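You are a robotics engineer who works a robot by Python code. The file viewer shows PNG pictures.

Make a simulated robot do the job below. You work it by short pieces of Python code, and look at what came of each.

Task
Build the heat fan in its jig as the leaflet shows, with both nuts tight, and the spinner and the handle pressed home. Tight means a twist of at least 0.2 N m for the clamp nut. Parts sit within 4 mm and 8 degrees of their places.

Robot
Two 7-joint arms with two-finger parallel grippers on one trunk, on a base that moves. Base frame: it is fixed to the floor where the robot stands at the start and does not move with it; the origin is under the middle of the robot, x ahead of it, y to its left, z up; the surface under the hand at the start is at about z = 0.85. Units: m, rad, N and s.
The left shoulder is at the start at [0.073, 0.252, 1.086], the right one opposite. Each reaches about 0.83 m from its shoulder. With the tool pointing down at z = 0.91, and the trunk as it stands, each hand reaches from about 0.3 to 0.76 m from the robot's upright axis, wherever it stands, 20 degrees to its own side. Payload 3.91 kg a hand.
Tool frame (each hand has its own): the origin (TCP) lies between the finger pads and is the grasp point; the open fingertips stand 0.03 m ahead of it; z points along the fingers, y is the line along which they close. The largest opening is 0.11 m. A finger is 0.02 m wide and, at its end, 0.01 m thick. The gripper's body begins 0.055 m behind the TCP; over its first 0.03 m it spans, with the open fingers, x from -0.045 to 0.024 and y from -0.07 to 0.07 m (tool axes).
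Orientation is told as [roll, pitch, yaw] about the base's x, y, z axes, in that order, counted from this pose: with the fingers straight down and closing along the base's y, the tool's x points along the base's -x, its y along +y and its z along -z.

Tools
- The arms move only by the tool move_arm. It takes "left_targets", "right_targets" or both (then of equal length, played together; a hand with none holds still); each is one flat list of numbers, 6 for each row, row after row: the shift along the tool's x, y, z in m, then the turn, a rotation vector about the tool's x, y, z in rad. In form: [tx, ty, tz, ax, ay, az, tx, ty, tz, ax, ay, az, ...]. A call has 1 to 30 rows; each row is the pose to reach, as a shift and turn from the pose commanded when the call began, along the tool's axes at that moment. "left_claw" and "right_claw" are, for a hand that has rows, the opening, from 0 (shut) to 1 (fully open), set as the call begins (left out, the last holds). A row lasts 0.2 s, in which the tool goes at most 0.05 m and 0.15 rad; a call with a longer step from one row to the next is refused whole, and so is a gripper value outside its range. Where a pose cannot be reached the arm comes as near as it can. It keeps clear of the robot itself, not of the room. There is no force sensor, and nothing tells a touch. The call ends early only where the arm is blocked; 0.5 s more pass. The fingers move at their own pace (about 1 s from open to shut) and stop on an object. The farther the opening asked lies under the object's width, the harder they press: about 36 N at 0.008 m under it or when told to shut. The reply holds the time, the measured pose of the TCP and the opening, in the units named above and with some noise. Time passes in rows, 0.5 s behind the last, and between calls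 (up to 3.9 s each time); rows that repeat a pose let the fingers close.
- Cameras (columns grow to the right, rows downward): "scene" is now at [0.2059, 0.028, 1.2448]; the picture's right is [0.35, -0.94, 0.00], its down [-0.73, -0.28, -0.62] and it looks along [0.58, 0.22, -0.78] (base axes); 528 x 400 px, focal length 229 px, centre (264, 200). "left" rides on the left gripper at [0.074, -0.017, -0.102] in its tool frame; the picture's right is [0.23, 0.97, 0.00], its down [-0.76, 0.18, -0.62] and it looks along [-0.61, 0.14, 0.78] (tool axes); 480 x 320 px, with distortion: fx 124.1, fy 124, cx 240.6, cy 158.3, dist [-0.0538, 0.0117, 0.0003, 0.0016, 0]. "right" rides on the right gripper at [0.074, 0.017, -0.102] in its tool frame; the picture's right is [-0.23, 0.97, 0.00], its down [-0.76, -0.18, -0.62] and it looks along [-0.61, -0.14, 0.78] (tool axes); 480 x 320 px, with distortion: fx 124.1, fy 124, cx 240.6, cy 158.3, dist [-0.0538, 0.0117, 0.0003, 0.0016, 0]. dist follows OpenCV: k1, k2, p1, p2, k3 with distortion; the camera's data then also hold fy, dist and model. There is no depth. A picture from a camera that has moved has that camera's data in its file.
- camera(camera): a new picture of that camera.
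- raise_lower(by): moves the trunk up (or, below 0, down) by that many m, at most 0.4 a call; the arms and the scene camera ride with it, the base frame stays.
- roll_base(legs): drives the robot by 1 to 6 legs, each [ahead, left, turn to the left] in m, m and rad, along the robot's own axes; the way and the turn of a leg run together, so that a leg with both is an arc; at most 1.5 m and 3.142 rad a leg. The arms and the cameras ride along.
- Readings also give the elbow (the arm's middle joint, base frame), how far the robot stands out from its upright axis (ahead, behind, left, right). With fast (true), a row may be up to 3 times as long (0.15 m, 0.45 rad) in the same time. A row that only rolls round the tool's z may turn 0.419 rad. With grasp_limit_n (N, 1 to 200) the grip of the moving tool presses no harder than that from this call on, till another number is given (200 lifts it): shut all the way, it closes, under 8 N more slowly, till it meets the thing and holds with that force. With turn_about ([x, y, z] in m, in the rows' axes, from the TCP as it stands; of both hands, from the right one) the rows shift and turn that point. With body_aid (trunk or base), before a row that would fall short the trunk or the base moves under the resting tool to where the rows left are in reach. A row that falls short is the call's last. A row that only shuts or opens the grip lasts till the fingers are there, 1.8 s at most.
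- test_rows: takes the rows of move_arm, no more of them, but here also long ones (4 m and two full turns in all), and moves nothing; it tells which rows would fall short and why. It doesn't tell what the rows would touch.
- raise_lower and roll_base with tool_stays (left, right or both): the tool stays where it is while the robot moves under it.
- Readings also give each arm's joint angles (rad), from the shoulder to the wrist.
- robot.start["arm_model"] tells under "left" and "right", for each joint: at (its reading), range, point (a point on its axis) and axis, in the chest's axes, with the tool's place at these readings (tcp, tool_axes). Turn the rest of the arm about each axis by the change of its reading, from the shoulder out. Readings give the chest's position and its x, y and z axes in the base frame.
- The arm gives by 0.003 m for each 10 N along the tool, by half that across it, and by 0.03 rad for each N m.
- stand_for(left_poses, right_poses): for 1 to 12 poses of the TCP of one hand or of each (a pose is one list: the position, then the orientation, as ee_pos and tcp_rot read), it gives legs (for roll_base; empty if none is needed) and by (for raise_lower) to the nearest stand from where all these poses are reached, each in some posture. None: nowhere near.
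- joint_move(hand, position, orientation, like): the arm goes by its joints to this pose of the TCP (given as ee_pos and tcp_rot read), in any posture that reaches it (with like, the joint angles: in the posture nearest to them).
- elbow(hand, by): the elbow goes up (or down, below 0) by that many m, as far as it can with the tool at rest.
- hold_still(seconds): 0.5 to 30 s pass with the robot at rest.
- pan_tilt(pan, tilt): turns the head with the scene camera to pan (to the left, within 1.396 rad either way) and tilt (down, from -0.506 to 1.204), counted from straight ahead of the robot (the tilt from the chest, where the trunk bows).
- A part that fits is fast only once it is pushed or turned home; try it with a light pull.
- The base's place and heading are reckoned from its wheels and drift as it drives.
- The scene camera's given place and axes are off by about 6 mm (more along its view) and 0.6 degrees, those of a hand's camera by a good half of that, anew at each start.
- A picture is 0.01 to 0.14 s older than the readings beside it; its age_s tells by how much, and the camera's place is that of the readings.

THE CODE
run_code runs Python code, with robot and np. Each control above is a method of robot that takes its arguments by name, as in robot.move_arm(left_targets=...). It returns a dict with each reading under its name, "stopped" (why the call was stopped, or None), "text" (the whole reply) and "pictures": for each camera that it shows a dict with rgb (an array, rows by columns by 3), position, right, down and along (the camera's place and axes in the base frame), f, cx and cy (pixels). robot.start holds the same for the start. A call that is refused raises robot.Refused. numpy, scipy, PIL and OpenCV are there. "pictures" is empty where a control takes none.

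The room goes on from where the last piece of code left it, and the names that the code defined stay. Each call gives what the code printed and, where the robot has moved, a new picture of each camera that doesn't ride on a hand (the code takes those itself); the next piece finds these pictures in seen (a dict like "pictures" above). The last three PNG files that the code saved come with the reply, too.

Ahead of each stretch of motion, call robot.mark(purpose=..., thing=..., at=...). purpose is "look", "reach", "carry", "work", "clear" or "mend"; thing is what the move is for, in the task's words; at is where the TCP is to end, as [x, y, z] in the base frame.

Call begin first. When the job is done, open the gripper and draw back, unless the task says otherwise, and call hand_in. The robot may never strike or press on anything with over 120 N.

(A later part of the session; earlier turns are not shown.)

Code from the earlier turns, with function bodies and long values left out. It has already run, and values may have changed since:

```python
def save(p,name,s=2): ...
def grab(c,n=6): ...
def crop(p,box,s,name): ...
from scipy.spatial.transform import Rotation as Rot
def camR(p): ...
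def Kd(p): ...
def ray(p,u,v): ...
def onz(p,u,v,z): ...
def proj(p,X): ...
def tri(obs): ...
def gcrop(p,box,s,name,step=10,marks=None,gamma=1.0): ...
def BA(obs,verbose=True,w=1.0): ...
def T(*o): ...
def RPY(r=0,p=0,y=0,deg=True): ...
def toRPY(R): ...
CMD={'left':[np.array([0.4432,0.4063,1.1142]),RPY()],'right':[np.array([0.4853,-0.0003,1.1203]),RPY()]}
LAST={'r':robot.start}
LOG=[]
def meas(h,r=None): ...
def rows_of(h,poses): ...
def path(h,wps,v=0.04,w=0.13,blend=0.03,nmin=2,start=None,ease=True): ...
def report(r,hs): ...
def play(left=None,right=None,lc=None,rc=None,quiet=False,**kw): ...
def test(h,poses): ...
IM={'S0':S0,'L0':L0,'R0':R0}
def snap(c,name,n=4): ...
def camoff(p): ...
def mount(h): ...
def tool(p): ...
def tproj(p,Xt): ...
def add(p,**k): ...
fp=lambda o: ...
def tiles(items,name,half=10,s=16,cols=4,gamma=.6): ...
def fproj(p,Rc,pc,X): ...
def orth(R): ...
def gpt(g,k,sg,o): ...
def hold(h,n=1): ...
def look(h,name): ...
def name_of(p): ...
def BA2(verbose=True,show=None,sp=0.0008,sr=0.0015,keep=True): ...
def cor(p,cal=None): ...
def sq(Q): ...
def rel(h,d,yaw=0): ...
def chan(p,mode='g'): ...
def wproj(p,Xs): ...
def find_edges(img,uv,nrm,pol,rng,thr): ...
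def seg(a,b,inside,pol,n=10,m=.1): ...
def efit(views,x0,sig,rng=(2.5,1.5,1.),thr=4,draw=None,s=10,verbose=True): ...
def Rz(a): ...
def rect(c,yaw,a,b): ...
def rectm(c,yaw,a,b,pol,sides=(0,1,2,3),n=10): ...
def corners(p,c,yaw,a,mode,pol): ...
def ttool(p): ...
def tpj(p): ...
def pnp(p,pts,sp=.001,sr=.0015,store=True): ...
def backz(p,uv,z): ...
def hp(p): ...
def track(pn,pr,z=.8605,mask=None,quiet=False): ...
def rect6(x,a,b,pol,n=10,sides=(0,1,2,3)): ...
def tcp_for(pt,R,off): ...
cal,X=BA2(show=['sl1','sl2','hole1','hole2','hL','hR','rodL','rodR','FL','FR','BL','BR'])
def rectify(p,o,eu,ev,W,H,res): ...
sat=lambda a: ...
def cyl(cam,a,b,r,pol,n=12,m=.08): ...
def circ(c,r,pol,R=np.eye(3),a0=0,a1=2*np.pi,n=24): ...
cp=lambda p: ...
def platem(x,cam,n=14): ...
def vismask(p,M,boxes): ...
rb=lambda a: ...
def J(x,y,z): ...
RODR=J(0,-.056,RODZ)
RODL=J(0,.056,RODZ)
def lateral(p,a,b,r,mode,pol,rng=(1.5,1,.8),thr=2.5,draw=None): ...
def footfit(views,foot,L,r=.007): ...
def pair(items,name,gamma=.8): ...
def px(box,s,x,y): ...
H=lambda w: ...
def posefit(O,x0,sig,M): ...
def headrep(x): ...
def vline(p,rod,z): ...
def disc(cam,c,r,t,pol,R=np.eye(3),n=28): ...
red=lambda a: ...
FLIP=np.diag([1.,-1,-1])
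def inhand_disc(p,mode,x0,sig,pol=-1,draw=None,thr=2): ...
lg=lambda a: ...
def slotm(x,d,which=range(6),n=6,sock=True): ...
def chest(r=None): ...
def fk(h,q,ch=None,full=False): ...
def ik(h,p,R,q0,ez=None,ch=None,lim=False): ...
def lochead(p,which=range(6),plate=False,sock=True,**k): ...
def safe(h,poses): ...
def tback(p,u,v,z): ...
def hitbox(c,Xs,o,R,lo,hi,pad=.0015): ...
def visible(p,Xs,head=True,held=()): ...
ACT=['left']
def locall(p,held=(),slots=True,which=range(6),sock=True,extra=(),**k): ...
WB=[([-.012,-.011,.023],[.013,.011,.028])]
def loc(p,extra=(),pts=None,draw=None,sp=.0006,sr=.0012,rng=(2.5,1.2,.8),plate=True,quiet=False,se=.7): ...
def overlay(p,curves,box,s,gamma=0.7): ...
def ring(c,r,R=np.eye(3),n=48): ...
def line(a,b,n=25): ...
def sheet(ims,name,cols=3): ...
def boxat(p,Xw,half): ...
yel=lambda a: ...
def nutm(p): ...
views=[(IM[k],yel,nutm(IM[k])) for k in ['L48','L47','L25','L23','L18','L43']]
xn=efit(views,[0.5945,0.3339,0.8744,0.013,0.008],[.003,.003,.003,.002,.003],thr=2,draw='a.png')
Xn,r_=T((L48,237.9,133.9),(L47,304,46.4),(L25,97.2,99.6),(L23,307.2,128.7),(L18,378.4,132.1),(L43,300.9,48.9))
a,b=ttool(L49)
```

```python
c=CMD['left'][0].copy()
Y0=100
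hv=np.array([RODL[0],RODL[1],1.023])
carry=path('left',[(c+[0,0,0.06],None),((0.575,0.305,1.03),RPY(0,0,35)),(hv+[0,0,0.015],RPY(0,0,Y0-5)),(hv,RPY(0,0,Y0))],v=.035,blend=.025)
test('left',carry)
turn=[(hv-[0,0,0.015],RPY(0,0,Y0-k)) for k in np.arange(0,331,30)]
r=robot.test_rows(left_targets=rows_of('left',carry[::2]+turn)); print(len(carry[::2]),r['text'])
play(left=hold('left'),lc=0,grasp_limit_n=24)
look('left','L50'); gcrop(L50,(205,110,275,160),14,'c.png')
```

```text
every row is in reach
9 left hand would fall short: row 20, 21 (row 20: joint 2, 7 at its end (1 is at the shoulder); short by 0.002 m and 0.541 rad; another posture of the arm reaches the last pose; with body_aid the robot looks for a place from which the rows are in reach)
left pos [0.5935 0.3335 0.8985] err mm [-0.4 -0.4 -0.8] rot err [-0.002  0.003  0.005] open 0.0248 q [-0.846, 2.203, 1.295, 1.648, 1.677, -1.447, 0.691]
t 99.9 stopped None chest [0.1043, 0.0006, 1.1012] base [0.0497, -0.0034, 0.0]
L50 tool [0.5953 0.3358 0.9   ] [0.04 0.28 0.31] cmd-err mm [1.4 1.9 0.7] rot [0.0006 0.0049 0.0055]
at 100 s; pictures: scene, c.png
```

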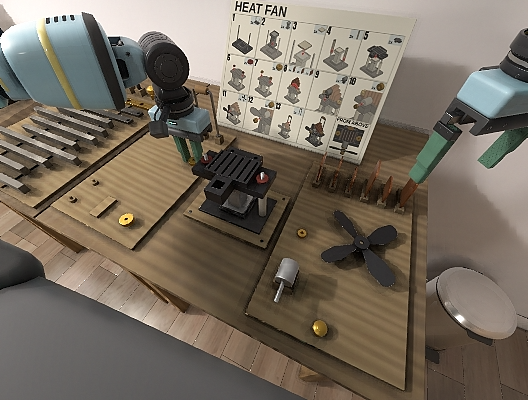

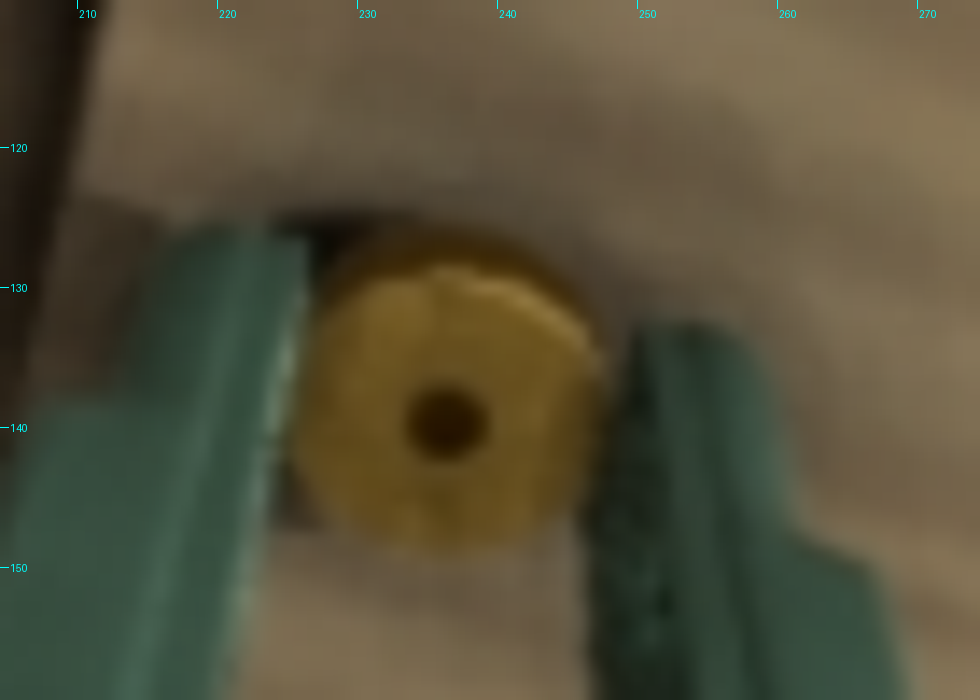

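```python
robot.mark(purpose='carry',thing='clamp nut',at=[float(RODL[0]),float(RODL[1]),1.012])
play(left=safe('left',carry))
look('left','L51'); snap('scene','S51'); look('right','R51')
print(LAST['r']['text'])
save(L51,'a.png',2)
pair([(S51,(175,110,245,180),10),(R51,(395,150,465,220),10)],'b.png')
```

```text
left pos [0.5211 0.2367 1.0224] err mm [ 0.8 -1.  -0.6] rot err [ 0.001 -0.003  0.004] open 0.0248 q [-0.49, 2.292, 1.262, 1.92, 1.939, -1.557, 2.761]
t 103.6 stopped None chest [0.1066, 0.0013, 1.0987] base [0.0497, -0.0034, 0.0]
L51 tool [0.5206 0.2377 1.0238] [ -0.06   0.22 100.24] cmd-err mm [0.3 0.1 0.8] rot [-0.0035 -0.0017  0.0042]
R51 tool [ 0.5793 -0.14    1.0409] [-0.02  0.01 35.06] cmd-err mm [ 0.9 -0.2  0.3] rot [-0.0004 -0.0001  0.001 ]
time_s: 103.6
left_ee_pos: [0.5211, 0.2367, 1.0224]
left_tcp_rot: [-0.003, 0.0, 1.749]
left_opening: 0.0248
left_joint angles: [-0.49, 2.292, 1.262, 1.92, 1.939, -1.557, 2.761]
left_elbow: [0.332, 0.4847, 1.2041]
right_ee_pos: [0.5793, -0.1392, 1.0403]
right_tcp_rot: [0.0, 0.0, 0.613]
right_opening: 0.1101
right_joint angles: [2.368, 0.529, -1.513, 1.593, -1.335, 1.752, -2.66]
right_elbow: [0.4177, -0.3934, 1.1696]
left joints allow a turn about the tool's z of: [5.76, -0.175]
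trunk travel left (down, up): [-0.353, 0.161]
robot x, y, heading: [0.0497, -0.0034, 0.0]
stands out: [0.581, 0.306, 0.556, 0.461]
chest position: [0.1066, 0.0013, 1.0987]
chest axes: [[0.8605, 0.0004, -0.5095], [-0.0005, 1.0, -0.0001], [0.5095, 0.0003, 0.8605]]
head pan, tilt: [0.361, 0.899]
at 104 s; pictures: scene, a.png, b.png
```

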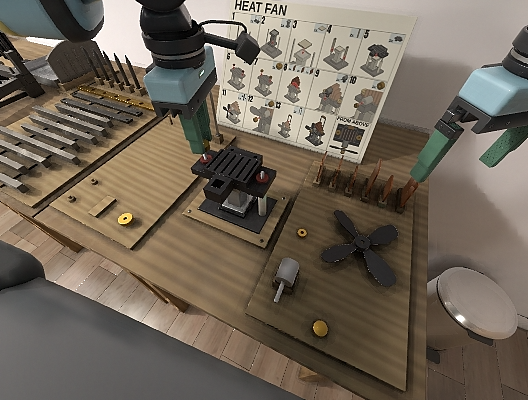

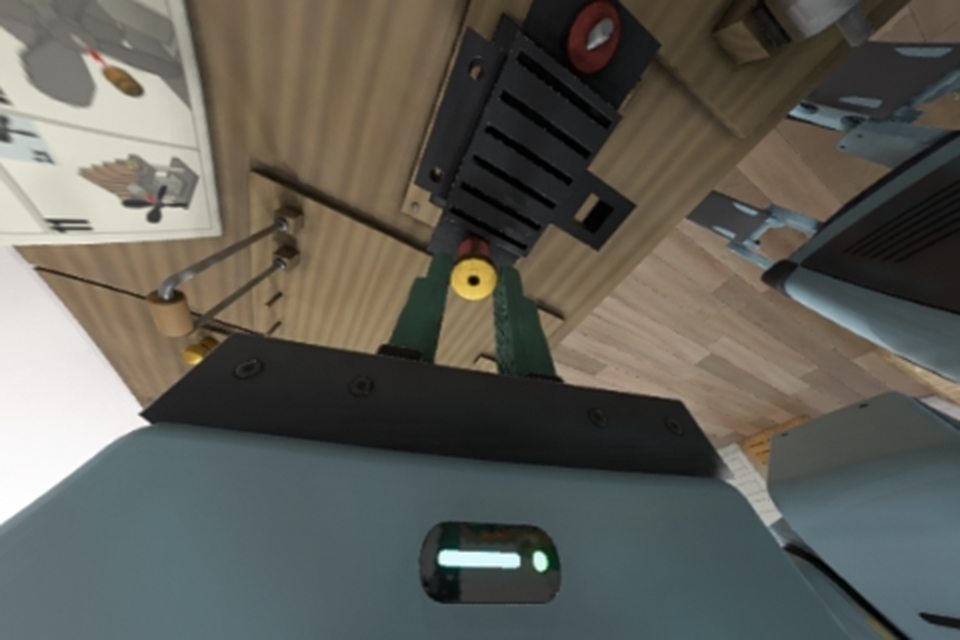

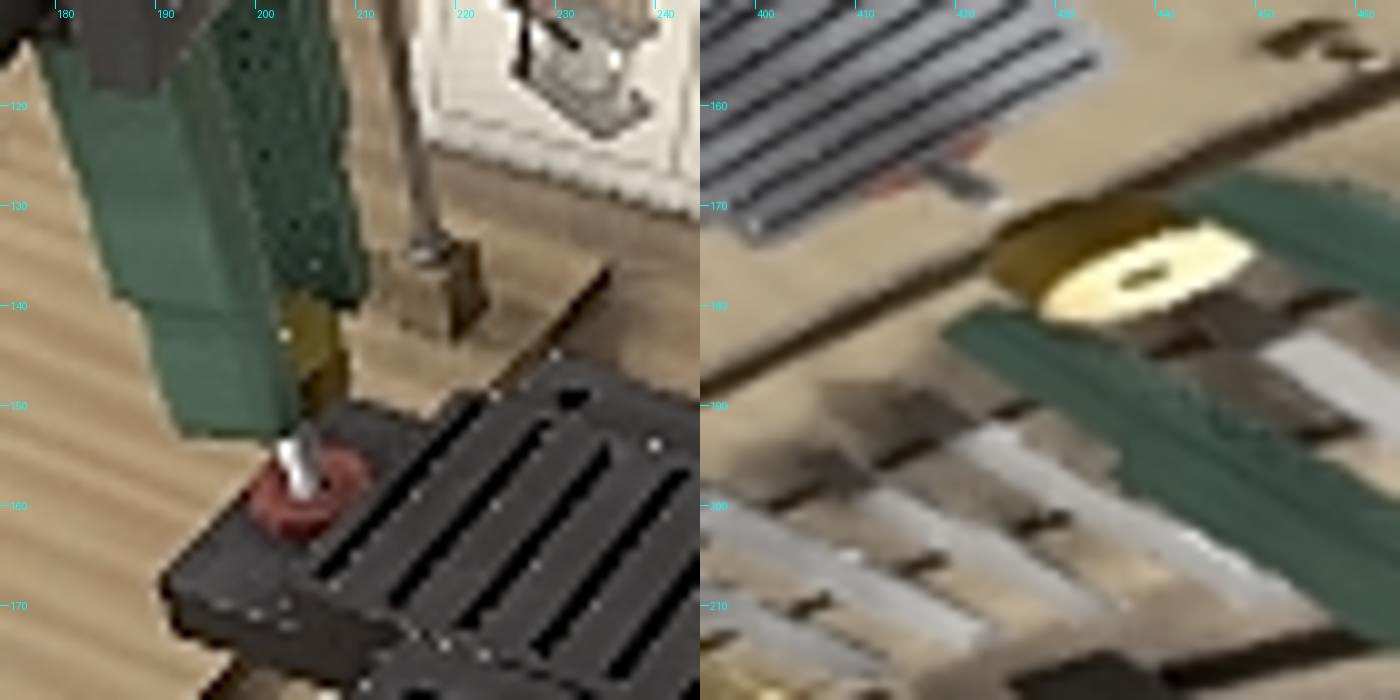

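```python
NB=[([-.014,-.014,.023],[.014,.014,.039])]
locall(L51,held=NB); locall(R51,held=NB); locall(S51,held=NB)
gcrop(L51,(205,105,275,160),14,'c.png',gamma=.7)
a,b=ttool(L51); 
nt=a+b@np.array([0,0,0.0245]); print(nt)
ims=[overlay(R51,[],(410,155,460,195),20,.6),overlay(R51,[ring(nt,.013),ring(nt-[0,0,.008],.013),ring(nt-[0,0,.014],.007),[RODL]],(410,155,460,195),20,.6)]
sheet(ims,'a.png',1)
pair([(R51,(350,150,400,190),12),(S51,(170,135,220,175),12)],'b.png')
```

```text
L51 shift [-1.1  0.2 -1.1] [ 0.0002  0.0009 -0.0004] n [6, 92] med px 0.22 
  true tool [0.5194 0.238  1.0227] [ -0.01   0.19 100.22] minus cmd [-0.8  0.3 -0.3]
R51 shift [-0.5  0.6 -0.9] [-0.0006  0.0007  0.0005] n [70, 93] med px 0.22 
  true tool [ 0.5787 -0.1395  1.0399] [-0.03  0.06 35.09] minus cmd [ 0.3  0.3 -0.7]
S51 shift [0.  0.2 0.2] [-0.0002 -0.0003  0.    ] n [58, 94] med px 0.09 
[0.5194 0.2379 0.9982]
at 104 s; pictures: c.png, a.png, b.png
```

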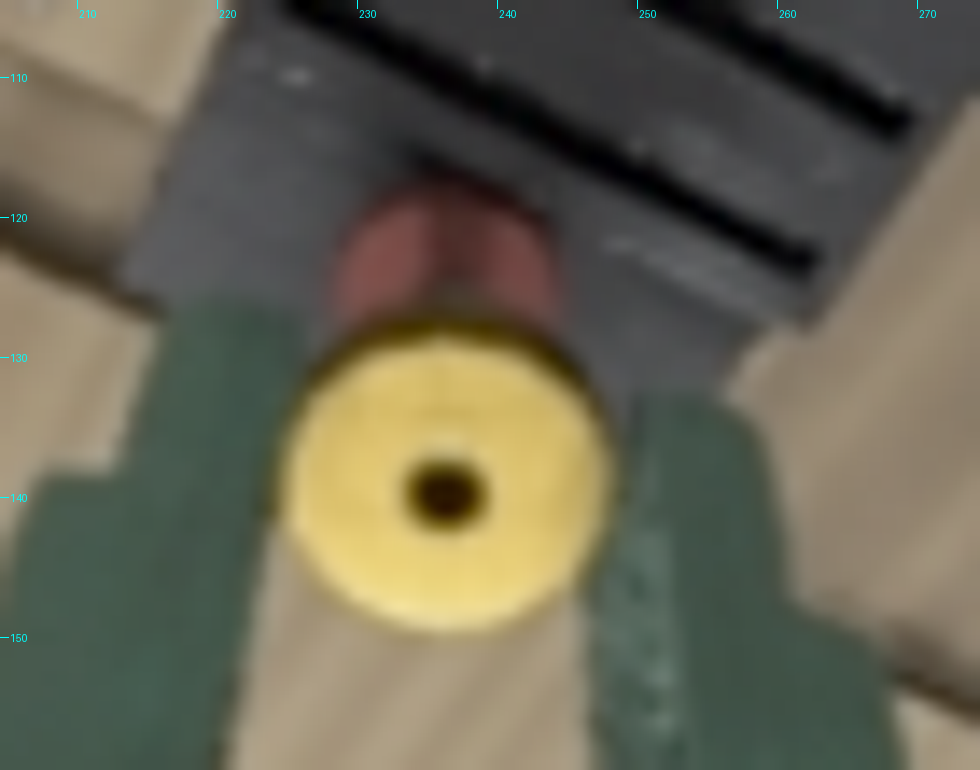

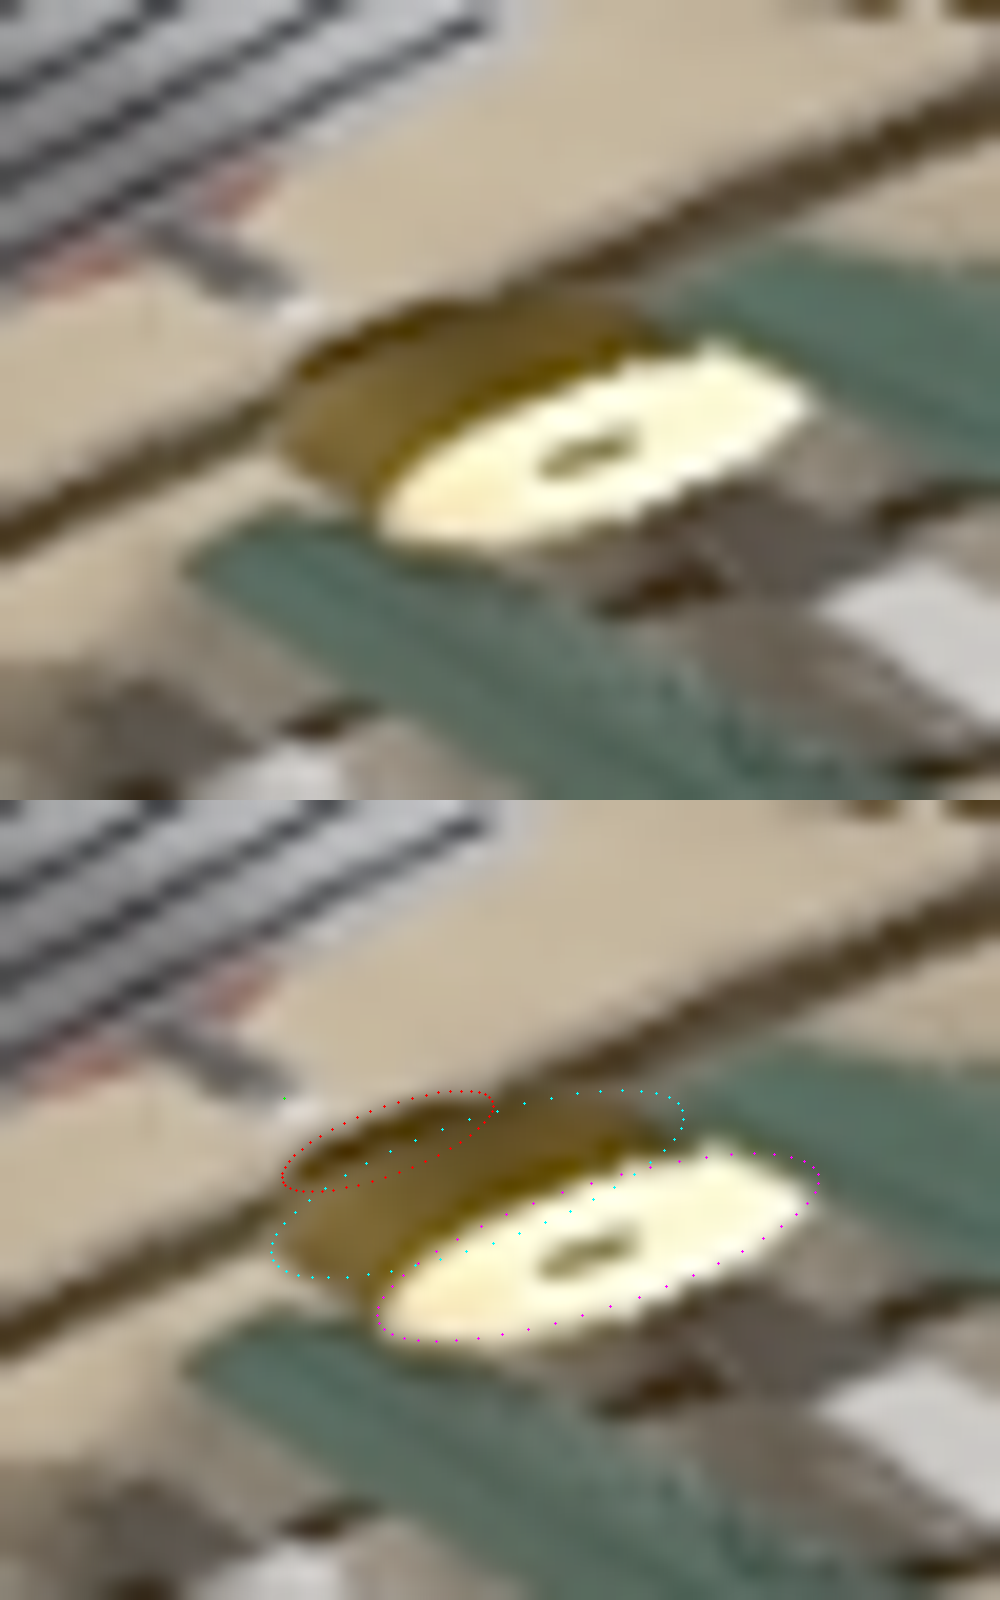

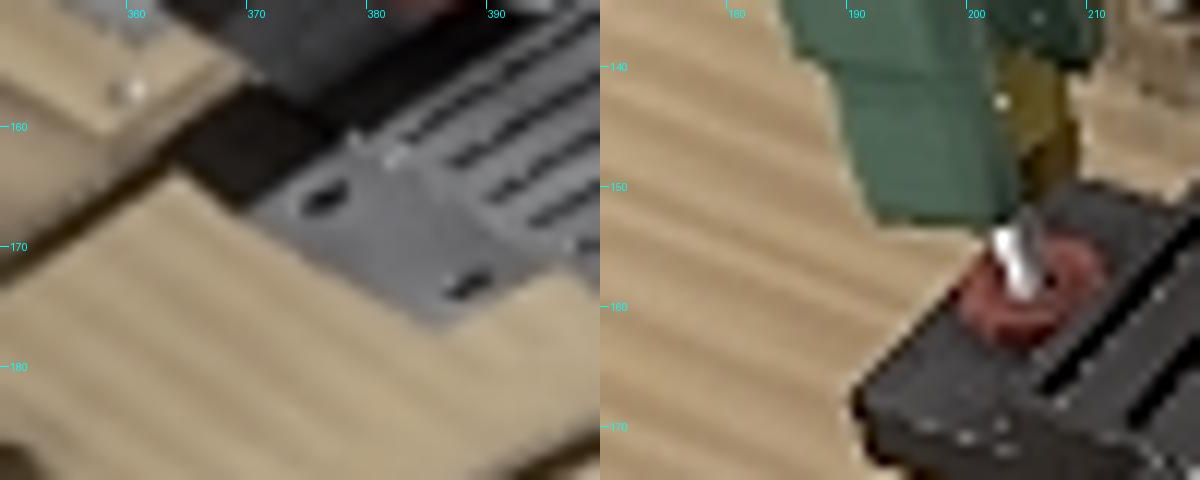

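```python
Xh,r_=T((L51,236.4,139.8),(R51,439.0,177.25)); print(Xh,r_, b.T@(Xh-a))
print(tback(L51,236.4,139.8,0.0245))
def nuttop(p,x0=(0,0,.0245),draw=None):
    M=lambda x: np.vstack([circ(x[:3],.0128,-1,FLIP,n=32),circ(x[:3],.003,1,FLIP,n=12)])
    return efit([(p,'g',M,tpj(p))],x0,[.002,.002,.0003],thr=3,draw=draw)
nuttop(L51,draw='a.png')
tiles([(p,*wproj(p,q)[0]) for p in (S51,R51,L51) for q in (RODL,RODR,RODL-[0,0,.012],RODR-[0,0,.012])],'b.png',half=10,s=14)
```

```text
[0.5197 0.2384 0.9984] [array([0., 0.]), array([-0.1,  0. ])] [-0.0004 -0.0003  0.0243]
[-0.0005 -0.0003  0.0245]
fit [-0.0007 -0.0003  0.0248] sd [0.0002 0.0001 0.0003] n [44] rms px 0.19
at 104 s; pictures: a.png, b.png
```

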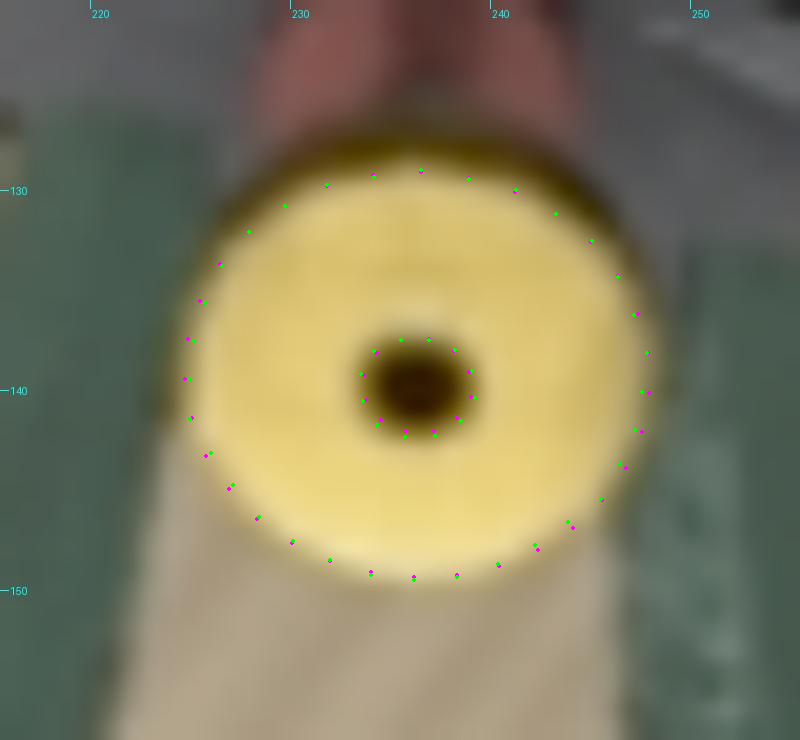

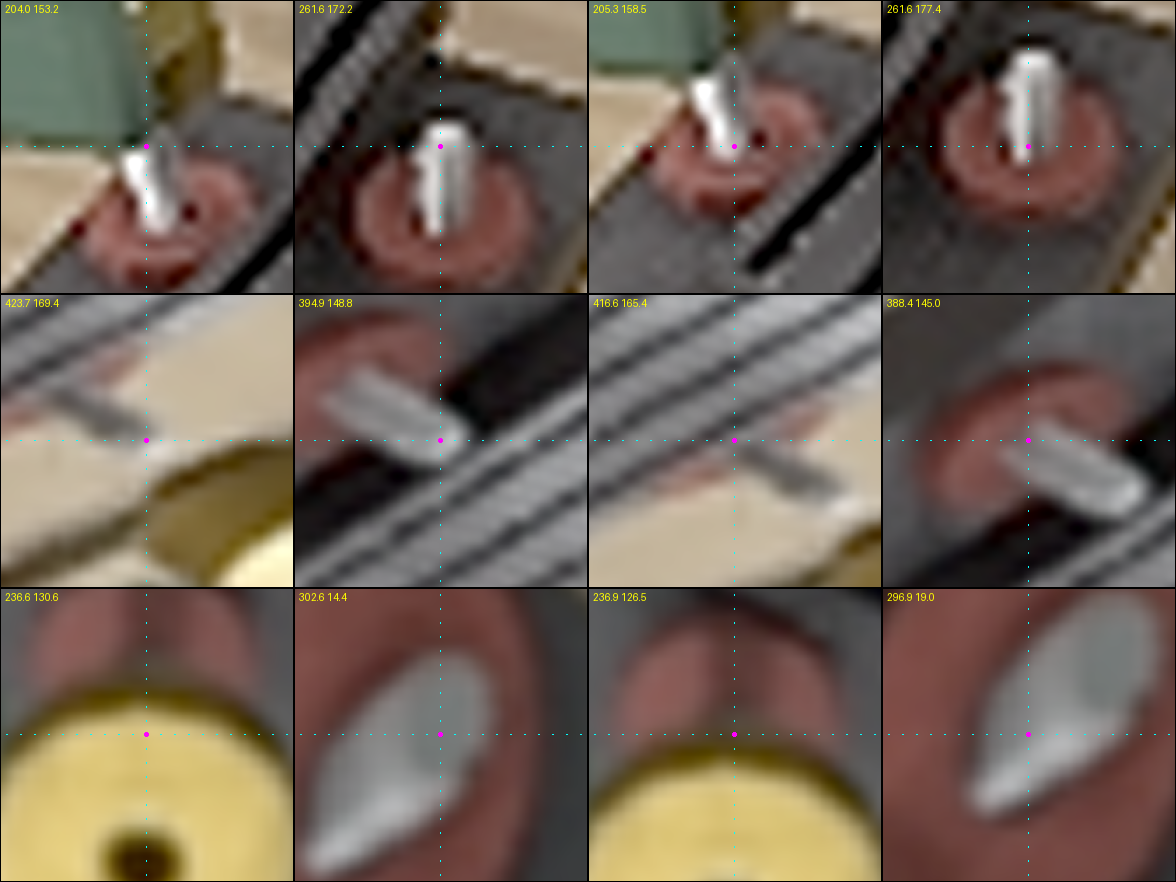

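```python
NOFF=np.array([-0.0005,-0.0003,0.0244])
def nutrep(nm,rod,R=True):
    p=look('left','L'+nm); locall(p,held=NB); a,b=ttool(p); x=nuttop(p); o=np.array([x[0]+(x[2]-.0244)*.56,x[1],.0244])
    print('nut in hand',np.round(o*1e3,1),'nut top',a+b@o,'off rod mm',np.round((a+b@o-rod)*1e3,1)); return p
play(left=path('left',[((0.5203,0.2373,1.0178),None)],v=.003))
nutrep('52',RODL)
```

```text
left pos [0.5205 0.2373 1.0175] err mm [ 0.2  0.  -0.3] rot err [-0.001 -0.002  0.002] open 0.0248 q [-0.496, 2.292, 1.257, 1.925, 1.93, -1.548, 2.761]
t 104.6 stopped None chest [0.1065, 0.0012, 1.0987] base [0.0497, -0.0034, 0.0]
L52 tool [0.5207 0.2387 1.0185] [ -0.17   0.12 100.2 ] cmd-err mm [0.4 1.4 0.7] rot [-0.0015 -0.0033  0.0035]
L52 shift [-1.  -1.  -0.9] [-0.0004  0.0006 -0.0003] n [8, 91] med px 0.19 
  true tool [0.5196 0.2377 1.0176] [ -0.14   0.13 100.19] minus cmd [-0.7  0.4 -0.2]
fit [-0.0007 -0.0003  0.0248] sd [0.0002 0.0001 0.0003] n [44] rms px 0.20
nut in hand [-0.5 -0.3 24.4] nut top [0.5199 0.2381 0.9932] off rod mm [-0.3  0.5 15.8]
at 105 s; pictures: scene
```

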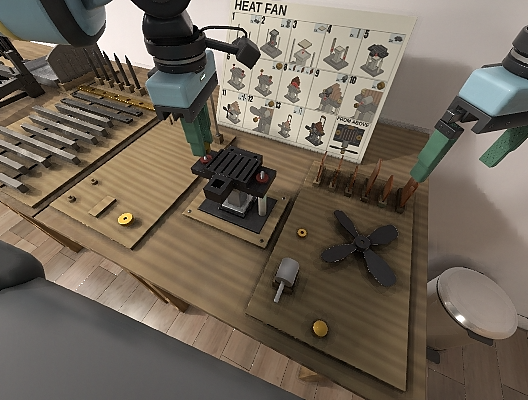

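```python
play(left=path('left',[((0.5205,0.2370,1.0128),None)],v=.003))
nutrep('53',RODL); look('right','R53'); locall(R53,held=NB)
pair([(R53,(405,150,455,195),14),(L53,(215,115,260,160),14)],'a.png')
```

```text
left pos [0.5203 0.2377 1.0118] err mm [-0.2  0.7 -1. ] rot err [ 0.001 -0.002  0.002] open 0.0248 q [-0.503, 2.29, 1.25, 1.932, 1.922, -1.536, 2.765]
t 105.6 stopped None chest [0.1065, 0.0012, 1.0987] base [0.0497, -0.0034, 0.0]
L53 tool [0.5207 0.2378 1.0131] [ -0.17   0.16 100.04] cmd-err mm [0.2 0.8 0.3] rot [-0.0022 -0.0034  0.0006]
L53 shift [-0.9  0.1 -1.1] [-0.0003  0.0005 -0.0003] n [8, 86] med px 0.17 
  true tool [0.5198 0.2378 1.012 ] [ -0.14   0.17 100.02] minus cmd [-0.7  0.8 -0.8]
fit [-0.0007 -0.0003  0.0248] sd [0.0002 0.0001 0.0003] n [44] rms px 0.19
nut in hand [-0.4 -0.3 24.4] nut top [0.5201 0.2383 0.9876] off rod mm [-0.1  0.6 10.2]
R53 tool [ 0.5792 -0.1401  1.0409] [-0.02 -0.   35.05] cmd-err mm [ 0.8 -0.3  0.3] rot [-0.0002 -0.0002  0.0008]
R53 shift [-0.4  0.7 -0.9] [-0.0007  0.0007  0.0005] n [70, 93] med px 0.21 
  true tool [ 0.5787 -0.1395  1.0399] [-0.03  0.05 35.08] minus cmd [ 0.3  0.3 -0.7]
at 106 s; pictures: scene, a.png
```

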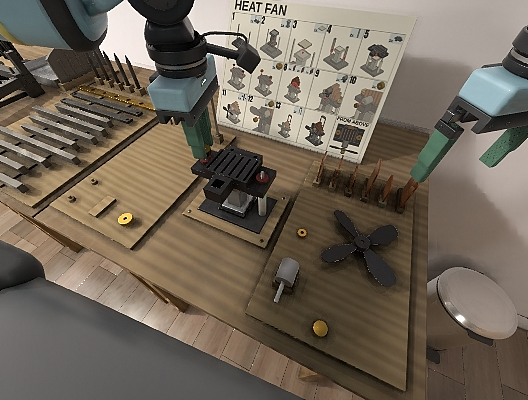

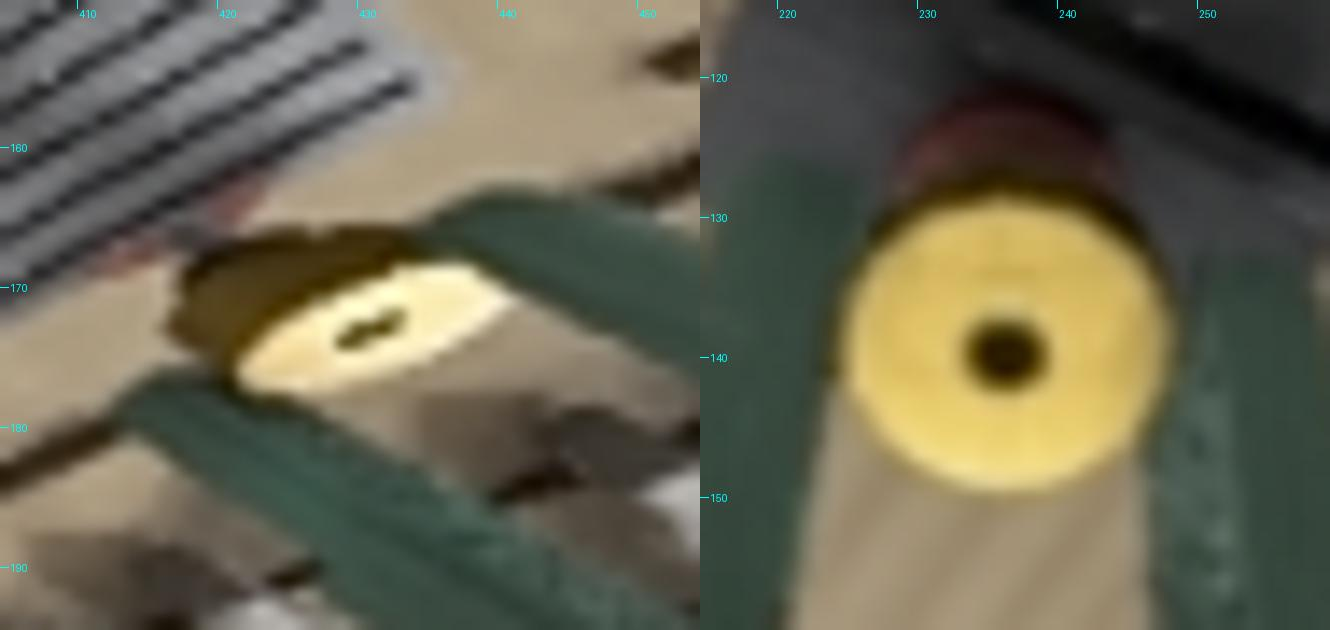

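```python
play(left=path('left',[((0.5205,0.2372,1.0093),None)],v=.003))
nutrep('54',RODL)
```

```text
left pos [0.5187 0.238  1.0082] err mm [-1.8  0.8 -1.1] rot err [ 0.    -0.007  0.001] open 0.0248 q [-0.504, 2.288, 1.246, 1.941, 1.915, -1.529, 2.77]
t 106.4 stopped None chest [0.1068, 0.0013, 1.0987] base [0.0497, -0.0034, 0.0]
L54 tool [0.5199 0.2376 1.0084] [ -0.32   0.13 100.18] cmd-err mm [-0.6  0.4 -0.9] rot [-0.0013 -0.006   0.0032]
L54 shift [-0.7 -0.4  0.1] [-0.0002  0.0003 -0.0003] n [7, 92] med px 0.14 
  true tool [0.5192 0.2372 1.0086] [ -0.31   0.14 100.16] minus cmd [-1.3  0.  -0.7]
fit [-0.0007 -0.0003  0.0248] sd [0.0002 0.0001 0.0003] n [44] rms px 0.20
nut in hand [-0.4 -0.3 24.4] nut top [0.5196 0.2377 0.9842] off rod mm [-0.7 -0.   6.8]
at 106 s; pictures: scene
```

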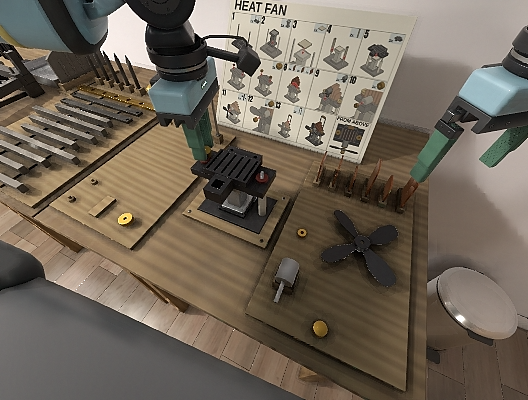

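```python
play(left=path('left',[((0.5208,0.2372,1.0068),None)],v=.003))
nutrep('55',RODL)
```

```text
left pos [0.5213 0.2363 1.0089] err mm [ 0.5 -0.9  2.1] rot err [ 0.001 -0.002  0.003] open 0.0247 q [-0.538, 2.285, 1.272, 1.939, 1.901, -1.541, 2.773]
t 107.0 stopped None chest [0.1045, -0.0013, 1.0997] base [0.0497, -0.0034, 0.0]
L55 tool [0.5213 0.238  1.0081] [ -0.09   0.04 100.06] cmd-err mm [0.5 0.8 1.3] rot [-0.0003 -0.0016  0.001 ]
L55 shift [-1.2 -0.7 -0.4] [ 0.      0.0007 -0.0004] n [8, 88] med px 0.17 
  true tool [0.52   0.2373 1.0078] [ -0.05   0.03 100.03] minus cmd [-0.8  0.1  1. ]
fit [-0.0007 -0.0004  0.0248] sd [0.0002 0.0001 0.0003] n [44] rms px 0.19
nut in hand [-0.4 -0.4 24.4] nut top [0.5203 0.2377 0.9834] off rod mm [0.1 0.1 6. ]
at 107 s; pictures: scene
```

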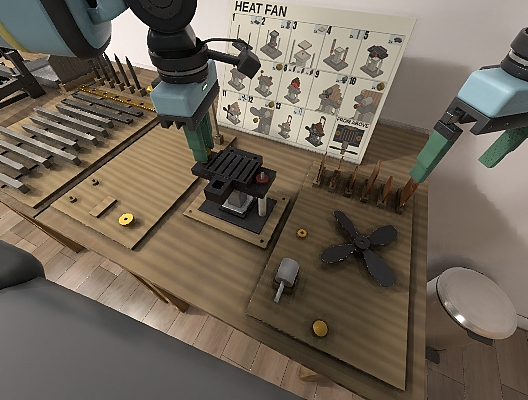

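```python
def spin_rows(ang,dz=0,w=.40):
    n=max(2,int(np.ceil(abs(ang)/w+1.2))); wt=np.ones(n); wt[0]=.5; wt[-1]=.35
    s=np.cumsum(wt)/wt.sum(); assert np.max(np.diff(np.r_[0,s]))*abs(ang)<.418
    return [float(x) for k in s for x in (0,0,dz*k,0,0,ang*k)]
def spin(h,ang,dz=0,claw=None,w=.40,**kw):
    rows=spin_rows(ang,dz,w); t=robot.test_rows(**{h+'_targets':rows})['text']; assert t.startswith('every row'),t
    a={h+'_targets':rows,**kw}
    if claw is not None: a[h+'_claw']=float(claw/0.11)
    r=robot.move_arm(**a); LAST['r']=r; p,R=CMD[h]; CMD[h]=[p+R@[0,0,dz],R@Rot.from_rotvec([0,0,ang]).as_matrix()]
    LOG.append(({k:list(CMD[k]) for k in CMD},{k:v for k,v in r.items() if k!='pictures'}))
    if r['stopped']: print('STOPPED',r['text'])
    report(r,[h]); return r
print(LAST['r']['text'].split('\n')[11])
robot.mark(purpose='work',thing='clamp nut',at=[0.5208,0.2372,1.005])
try:
    spin('left',5.5,0.0008)
except robot.Refused as e:
    print('refused',e); spin('left',5.5,0)
nutrep('56',RODL); save(L56,'a.png',2)
```

```text
left joints allow a turn about the tool's z of: [5.76, -0.175]
left pos [0.5201 0.2379 1.0069] err mm [-0.7  0.7  0.9] rot err [ 0.005 -0.001  0.002] open 0.0234 q [-0.764, 2.262, 1.566, 1.936, 1.803, -1.702, -2.683]
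t 110.4 stopped None chest [0.105, -0.0004, 1.0984] base [0.0497, -0.0034, 0.0]
L56 tool [0.5207 0.2392 1.008 ] [ -0.18  -0.02 144.82] cmd-err mm [-0.1  2.   2. ] rot [ 0.0029 -0.0015 -0.001 ]
L56 shift [-0.8 -1.  -1.3] [-0.0003  0.0003  0.0006] n [32, 86] med px 0.24 
  true tool [0.5198 0.2382 1.0067] [ -0.16  -0.03 144.85] minus cmd [-1.   1.   0.7]
fit [ 0.0008 -0.0006  0.0244] sd [0.0002 0.0001 0.0003] n [34] rms px 0.25
nut in hand [ 0.8 -0.6 24.4] nut top [0.5209 0.2382 0.9823] off rod mm [0.6 0.6 4.9]
at 110 s; pictures: scene, a.png
```

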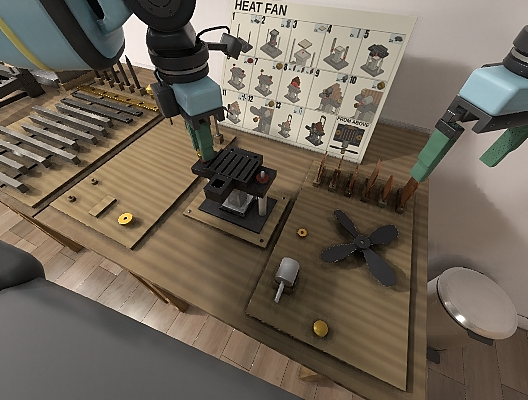

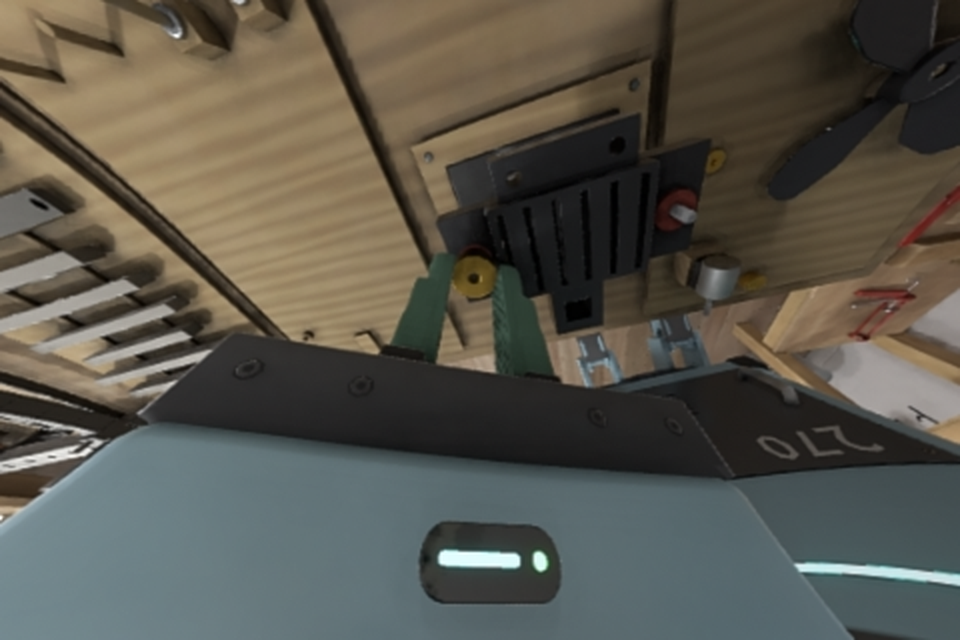

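```python
look('right','R56'); locall(R56,held=NB); snap('scene','S56'); locall(S56,held=NB)
pair([(R56,(400,145,450,190),12),(L56,(215,115,260,160),12),(S56,(185,130,225,175),12)],'a.png',gamma=.6)
print(L56['rgb'].shape)
def onrod(p,u,v,rod):
    o,w=ray(cor(p),u,v); t=((rod-o)[:2]@w[:2])/(w[:2]@w[:2]); q=o+t*w; return q[2],np.linalg.norm((q-rod)[:2])*1e3
for p in (L53,L55,L56):
    x=nuttop(p); uv=tpj(p)(0,x)[0]; print(uv,onrod(p,*uv,RODL))
```

```text
R56 tool [ 0.5789 -0.1399  1.0412] [-0.03 -0.03 35.05] cmd-err mm [ 0.5 -0.1  0.6] rot [-0.0001 -0.0007  0.0008]
R56 shift [-0.6  0.2 -0.5] [-0.0001  0.0005  0.0003] n [69, 89] med px 0.22 
  true tool [ 0.5783 -0.1397  1.0407] [-0.02 -0.   35.07] minus cmd [-0.1  0.1  0.1]
S56 shift [0.  0.3 0.2] [-0.     -0.0003  0.0002] n [58, 88] med px 0.10 
(320, 480, 3)
fit [-0.0007 -0.0003  0.0248] sd [0.0002 0.0001 0.0003] n [44] rms px 0.19
[236.3744 139.7855] (np.float64(0.9886164889288143), np.float64(0.09375678544790347))
fit [-0.0007 -0.0004  0.0248] sd [0.0002 0.0001 0.0003] n [44] rms px 0.19
[236.35   139.7611] (np.float64(0.9834101209586126), np.float64(0.12340774990840986))
fit [ 0.0008 -0.0006  0.0244] sd [0.0002 0.0001 0.0003] n [34] rms px 0.25
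[236.4324 138.7777] (np.float64(0.981845771999724), np.float64(0.7629959742563124))
at 110 s; pictures: a.png
```

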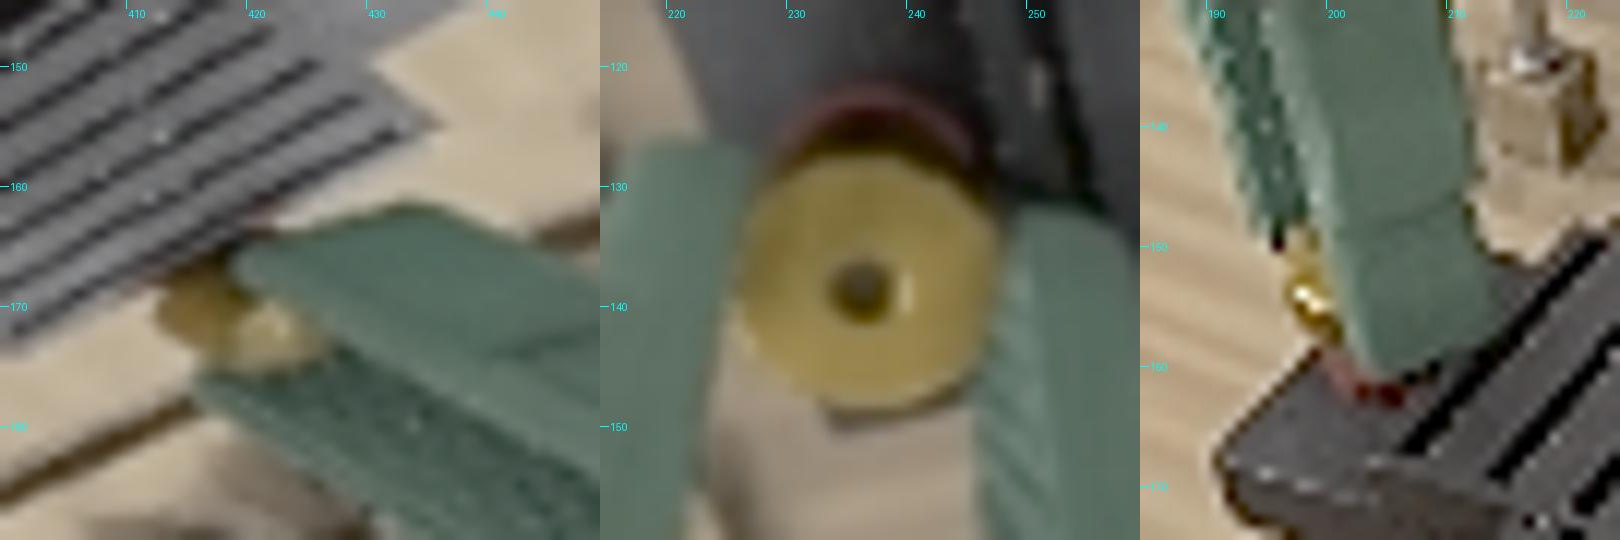

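```python
def spin(h,ang,dz=0,claw=None,w=.40,dxy=(0,0),**kw):
    p,R=CMD[h]; rows=np.array(spin_rows(ang,dz,w)).reshape(-1,6); d=R.T@np.r_[dxy,0]; rows[:,:2]+=np.outer(rows[:,5]/ang,d[:2])
    if claw is not None: rows=np.vstack([np.zeros(6),rows])
    fl=[float(x) for x in rows.ravel()]
    t=robot.test_rows(**{h+'_targets':fl})['text']; assert t.startswith('every row'),t
    a={h+'_targets':fl,**kw}
    if claw is not None: a[h+'_claw']=float(claw/0.11)
    r=robot.move_arm(**a); LAST['r']=r; CMD[h]=[p+R@rows[-1,:3],R@Rot.from_rotvec([0,0,ang]).as_matrix()]
    LOG.append(({k:list(CMD[k]) for k in CMD},{k:v for k,v in r.items() if k!='pictures'}))
    if r['stopped']: print('STOPPED',r['text'])
    report(r,[h]); return r
def nutz(nm,rod,held=None):
    p=look('left','L'+nm); locall(p,held=NB); a,b=ttool(p)
    x=efit([(p,'g',lambda x: np.vstack([circ(x[:3],.0128,-1,FLIP,n=32),circ(x[:3],.003,1,FLIP,n=12)]),tpj(p))],b.T@(np.r_[rod[:2],a[2]-.0245]-a),[.002,.002,.002],thr=3,verbose=False)
    uv=tpj(p)(0,x)[0]; print('in tool',np.round(x*1e3,1),'world',a+b@x,'on rod z %.4f miss %.1f'%onrod(p,*uv,rod),'yaw lag deg %.2f'%np.degrees(Rot.from_matrix(b@CMD['left'][1].T).as_rotvec()[2])); return p
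spin('left',-5.5,0.0002,claw=0.036)
nutz('57',RODL); gcrop(L57,(205,110,275,160),12,'a.png',gamma=.6)
```

```text
left pos [0.5195 0.2369 1.0044] err mm [-1.3 -0.3 -1.4] rot err [0.002 0.002 0.009] open 0.0364 q [-0.443, 2.309, 1.148, 1.937, 1.948, -1.473, 2.756]
t 114.2 stopped None chest [0.1055, 0.0004, 1.0984] base [0.0497, -0.0034, 0.0]
L57 tool [0.5208 0.2371 1.0048] [  0.01  -0.08 100.45] cmd-err mm [ 0.  -0.1 -1. ] rot [0.0014 0.0005 0.0079]
L57 shift [-1.5  0.2 -0.3] [ 0.0003  0.0006 -0.0002] n [7, 93] med px 0.15 
  true tool [0.5193 0.2374 1.0045] [  0.04  -0.1  100.44] minus cmd [-1.5  0.2 -1.3]
in tool [-0.3 -1.1 23. ] world [0.5203 0.238  0.9815] on rod z 0.9819 miss 0.1 yaw lag deg 0.44
at 114 s; pictures: scene, a.png
```

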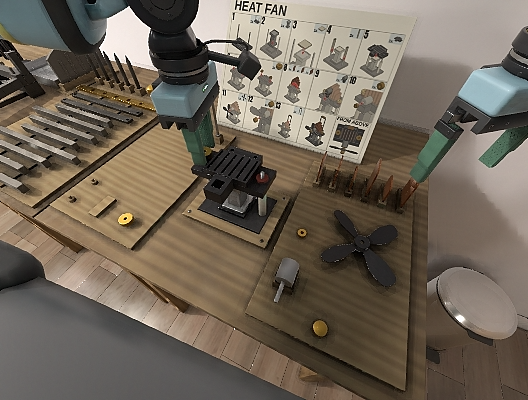

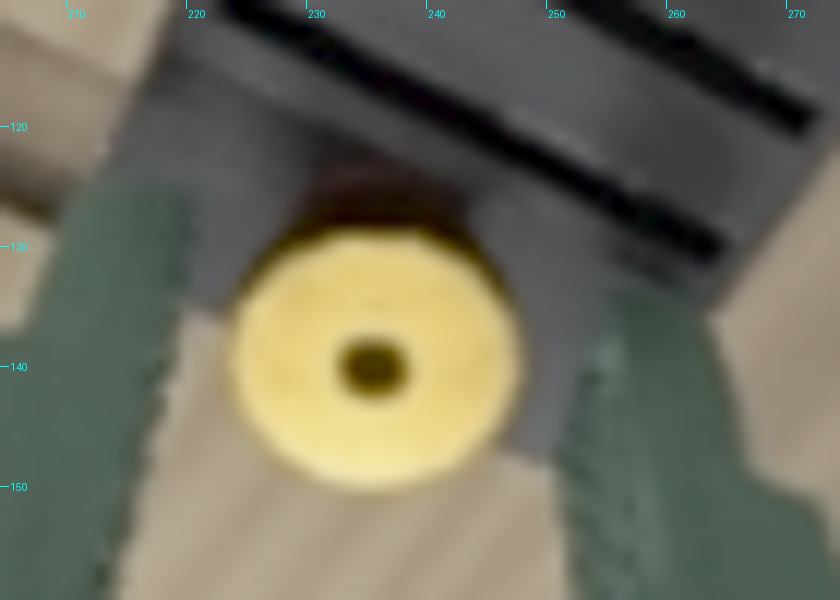

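```python
spin('left',5.5,0.0004,claw=0)
nutz('58',RODL); gcrop(L58,(205,110,275,160),12,'a.png',gamma=.6)
```

```text
left pos [0.5198 0.2372 1.0045] err mm [-1.   0.  -0.9] rot err [ 0.001 -0.003  0.005] open 0.0234 q [-0.794, 2.26, 1.585, 1.941, 1.787, -1.702, -2.679]
t 118.9 stopped None chest [0.1041, -0.0007, 1.0997] base [0.0497, -0.0035, 0.0]
L58 tool [0.5212 0.2382 1.0059] [ -0.14   0.19 145.08] cmd-err mm [0.4 1.  0.5] rot [ 0.0001 -0.0041  0.0037]
L58 shift [-1.3 -0.7 -1.4] [-0.0003  0.0002 -0.0003] n [32, 83] med px 0.15 
  true tool [0.5199 0.2375 1.0045] [ -0.12   0.19 145.06] minus cmd [-0.9  0.3 -0.9]
in tool [-0.1 -0.6 22.2] world [0.5203 0.2381 0.9823] on rod z 0.9826 miss 0.4 yaw lag deg 0.19
at 119 s; pictures: scene, a.png
```

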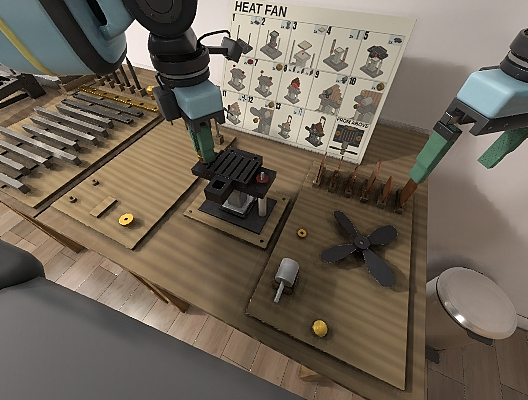

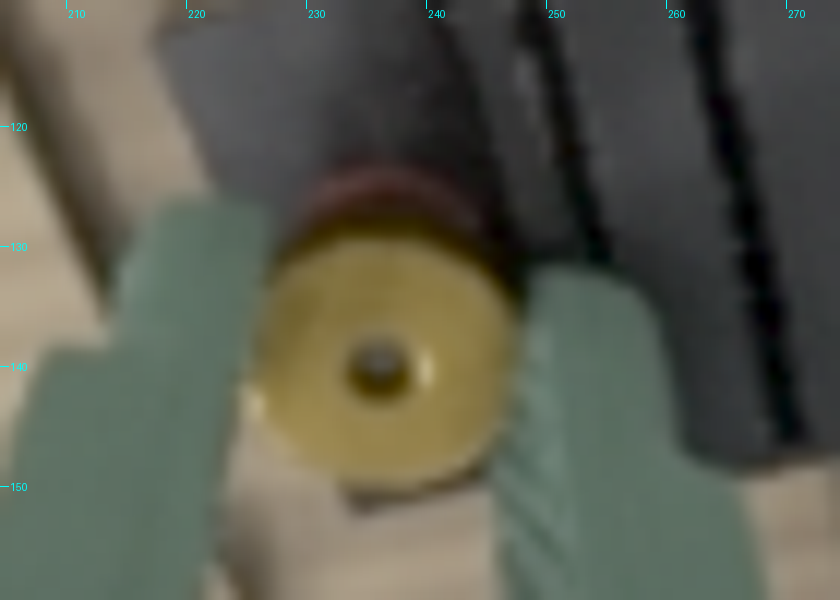

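```python
locall(S48); locall(R48)
vs=[L51,L52,L53,L56,L58,R51,S51]
def washm(p):
    c=cp(p)
    def m(x):
        return disc(c,x[:3],x[3],x[4],-1)
    return m
xw=efit([(p,red,washm(p)) for p in [L51,L53,L56,L58,R51,S51]],[RODR[0],RODR[1],0.9655,.0105,.003],[.002,.002,.002,.001,.002],thr=4,draw='a.png')
ims=[overlay(p,[ring(xw[:3],xw[3]),ring(xw[:3]-[0,0,xw[4]],xw[3]),ring(RODR,.003,n=12)],boxat(p,xw[:3],hf),s) for p,hf,s in [(L51,25,10),(L58,18,14),(R51,14,18)]]
sheet(ims,'b.png')
```

```text
S48 shift [0.1 0.3 0.1] [ 0.0001 -0.0004  0.    ] n [58, 95] med px 0.11 
R48 shift [-0.3  0.7 -0.9] [-0.0006  0.0005  0.0004] n [70, 93] med px 0.22 
  true tool [ 0.5788 -0.1396  1.0398] [-0.04  0.05 35.08] minus cmd [ 0.4  0.2 -0.8]
fit [0.5116 0.1264 0.9659 0.0113 0.0021] sd [0.     0.0001 0.0002 0.0001 0.0003] n [22, 20, 22, 23, 23, 25] rms px 0.52
at 119 s; pictures: a.png, b.png
```

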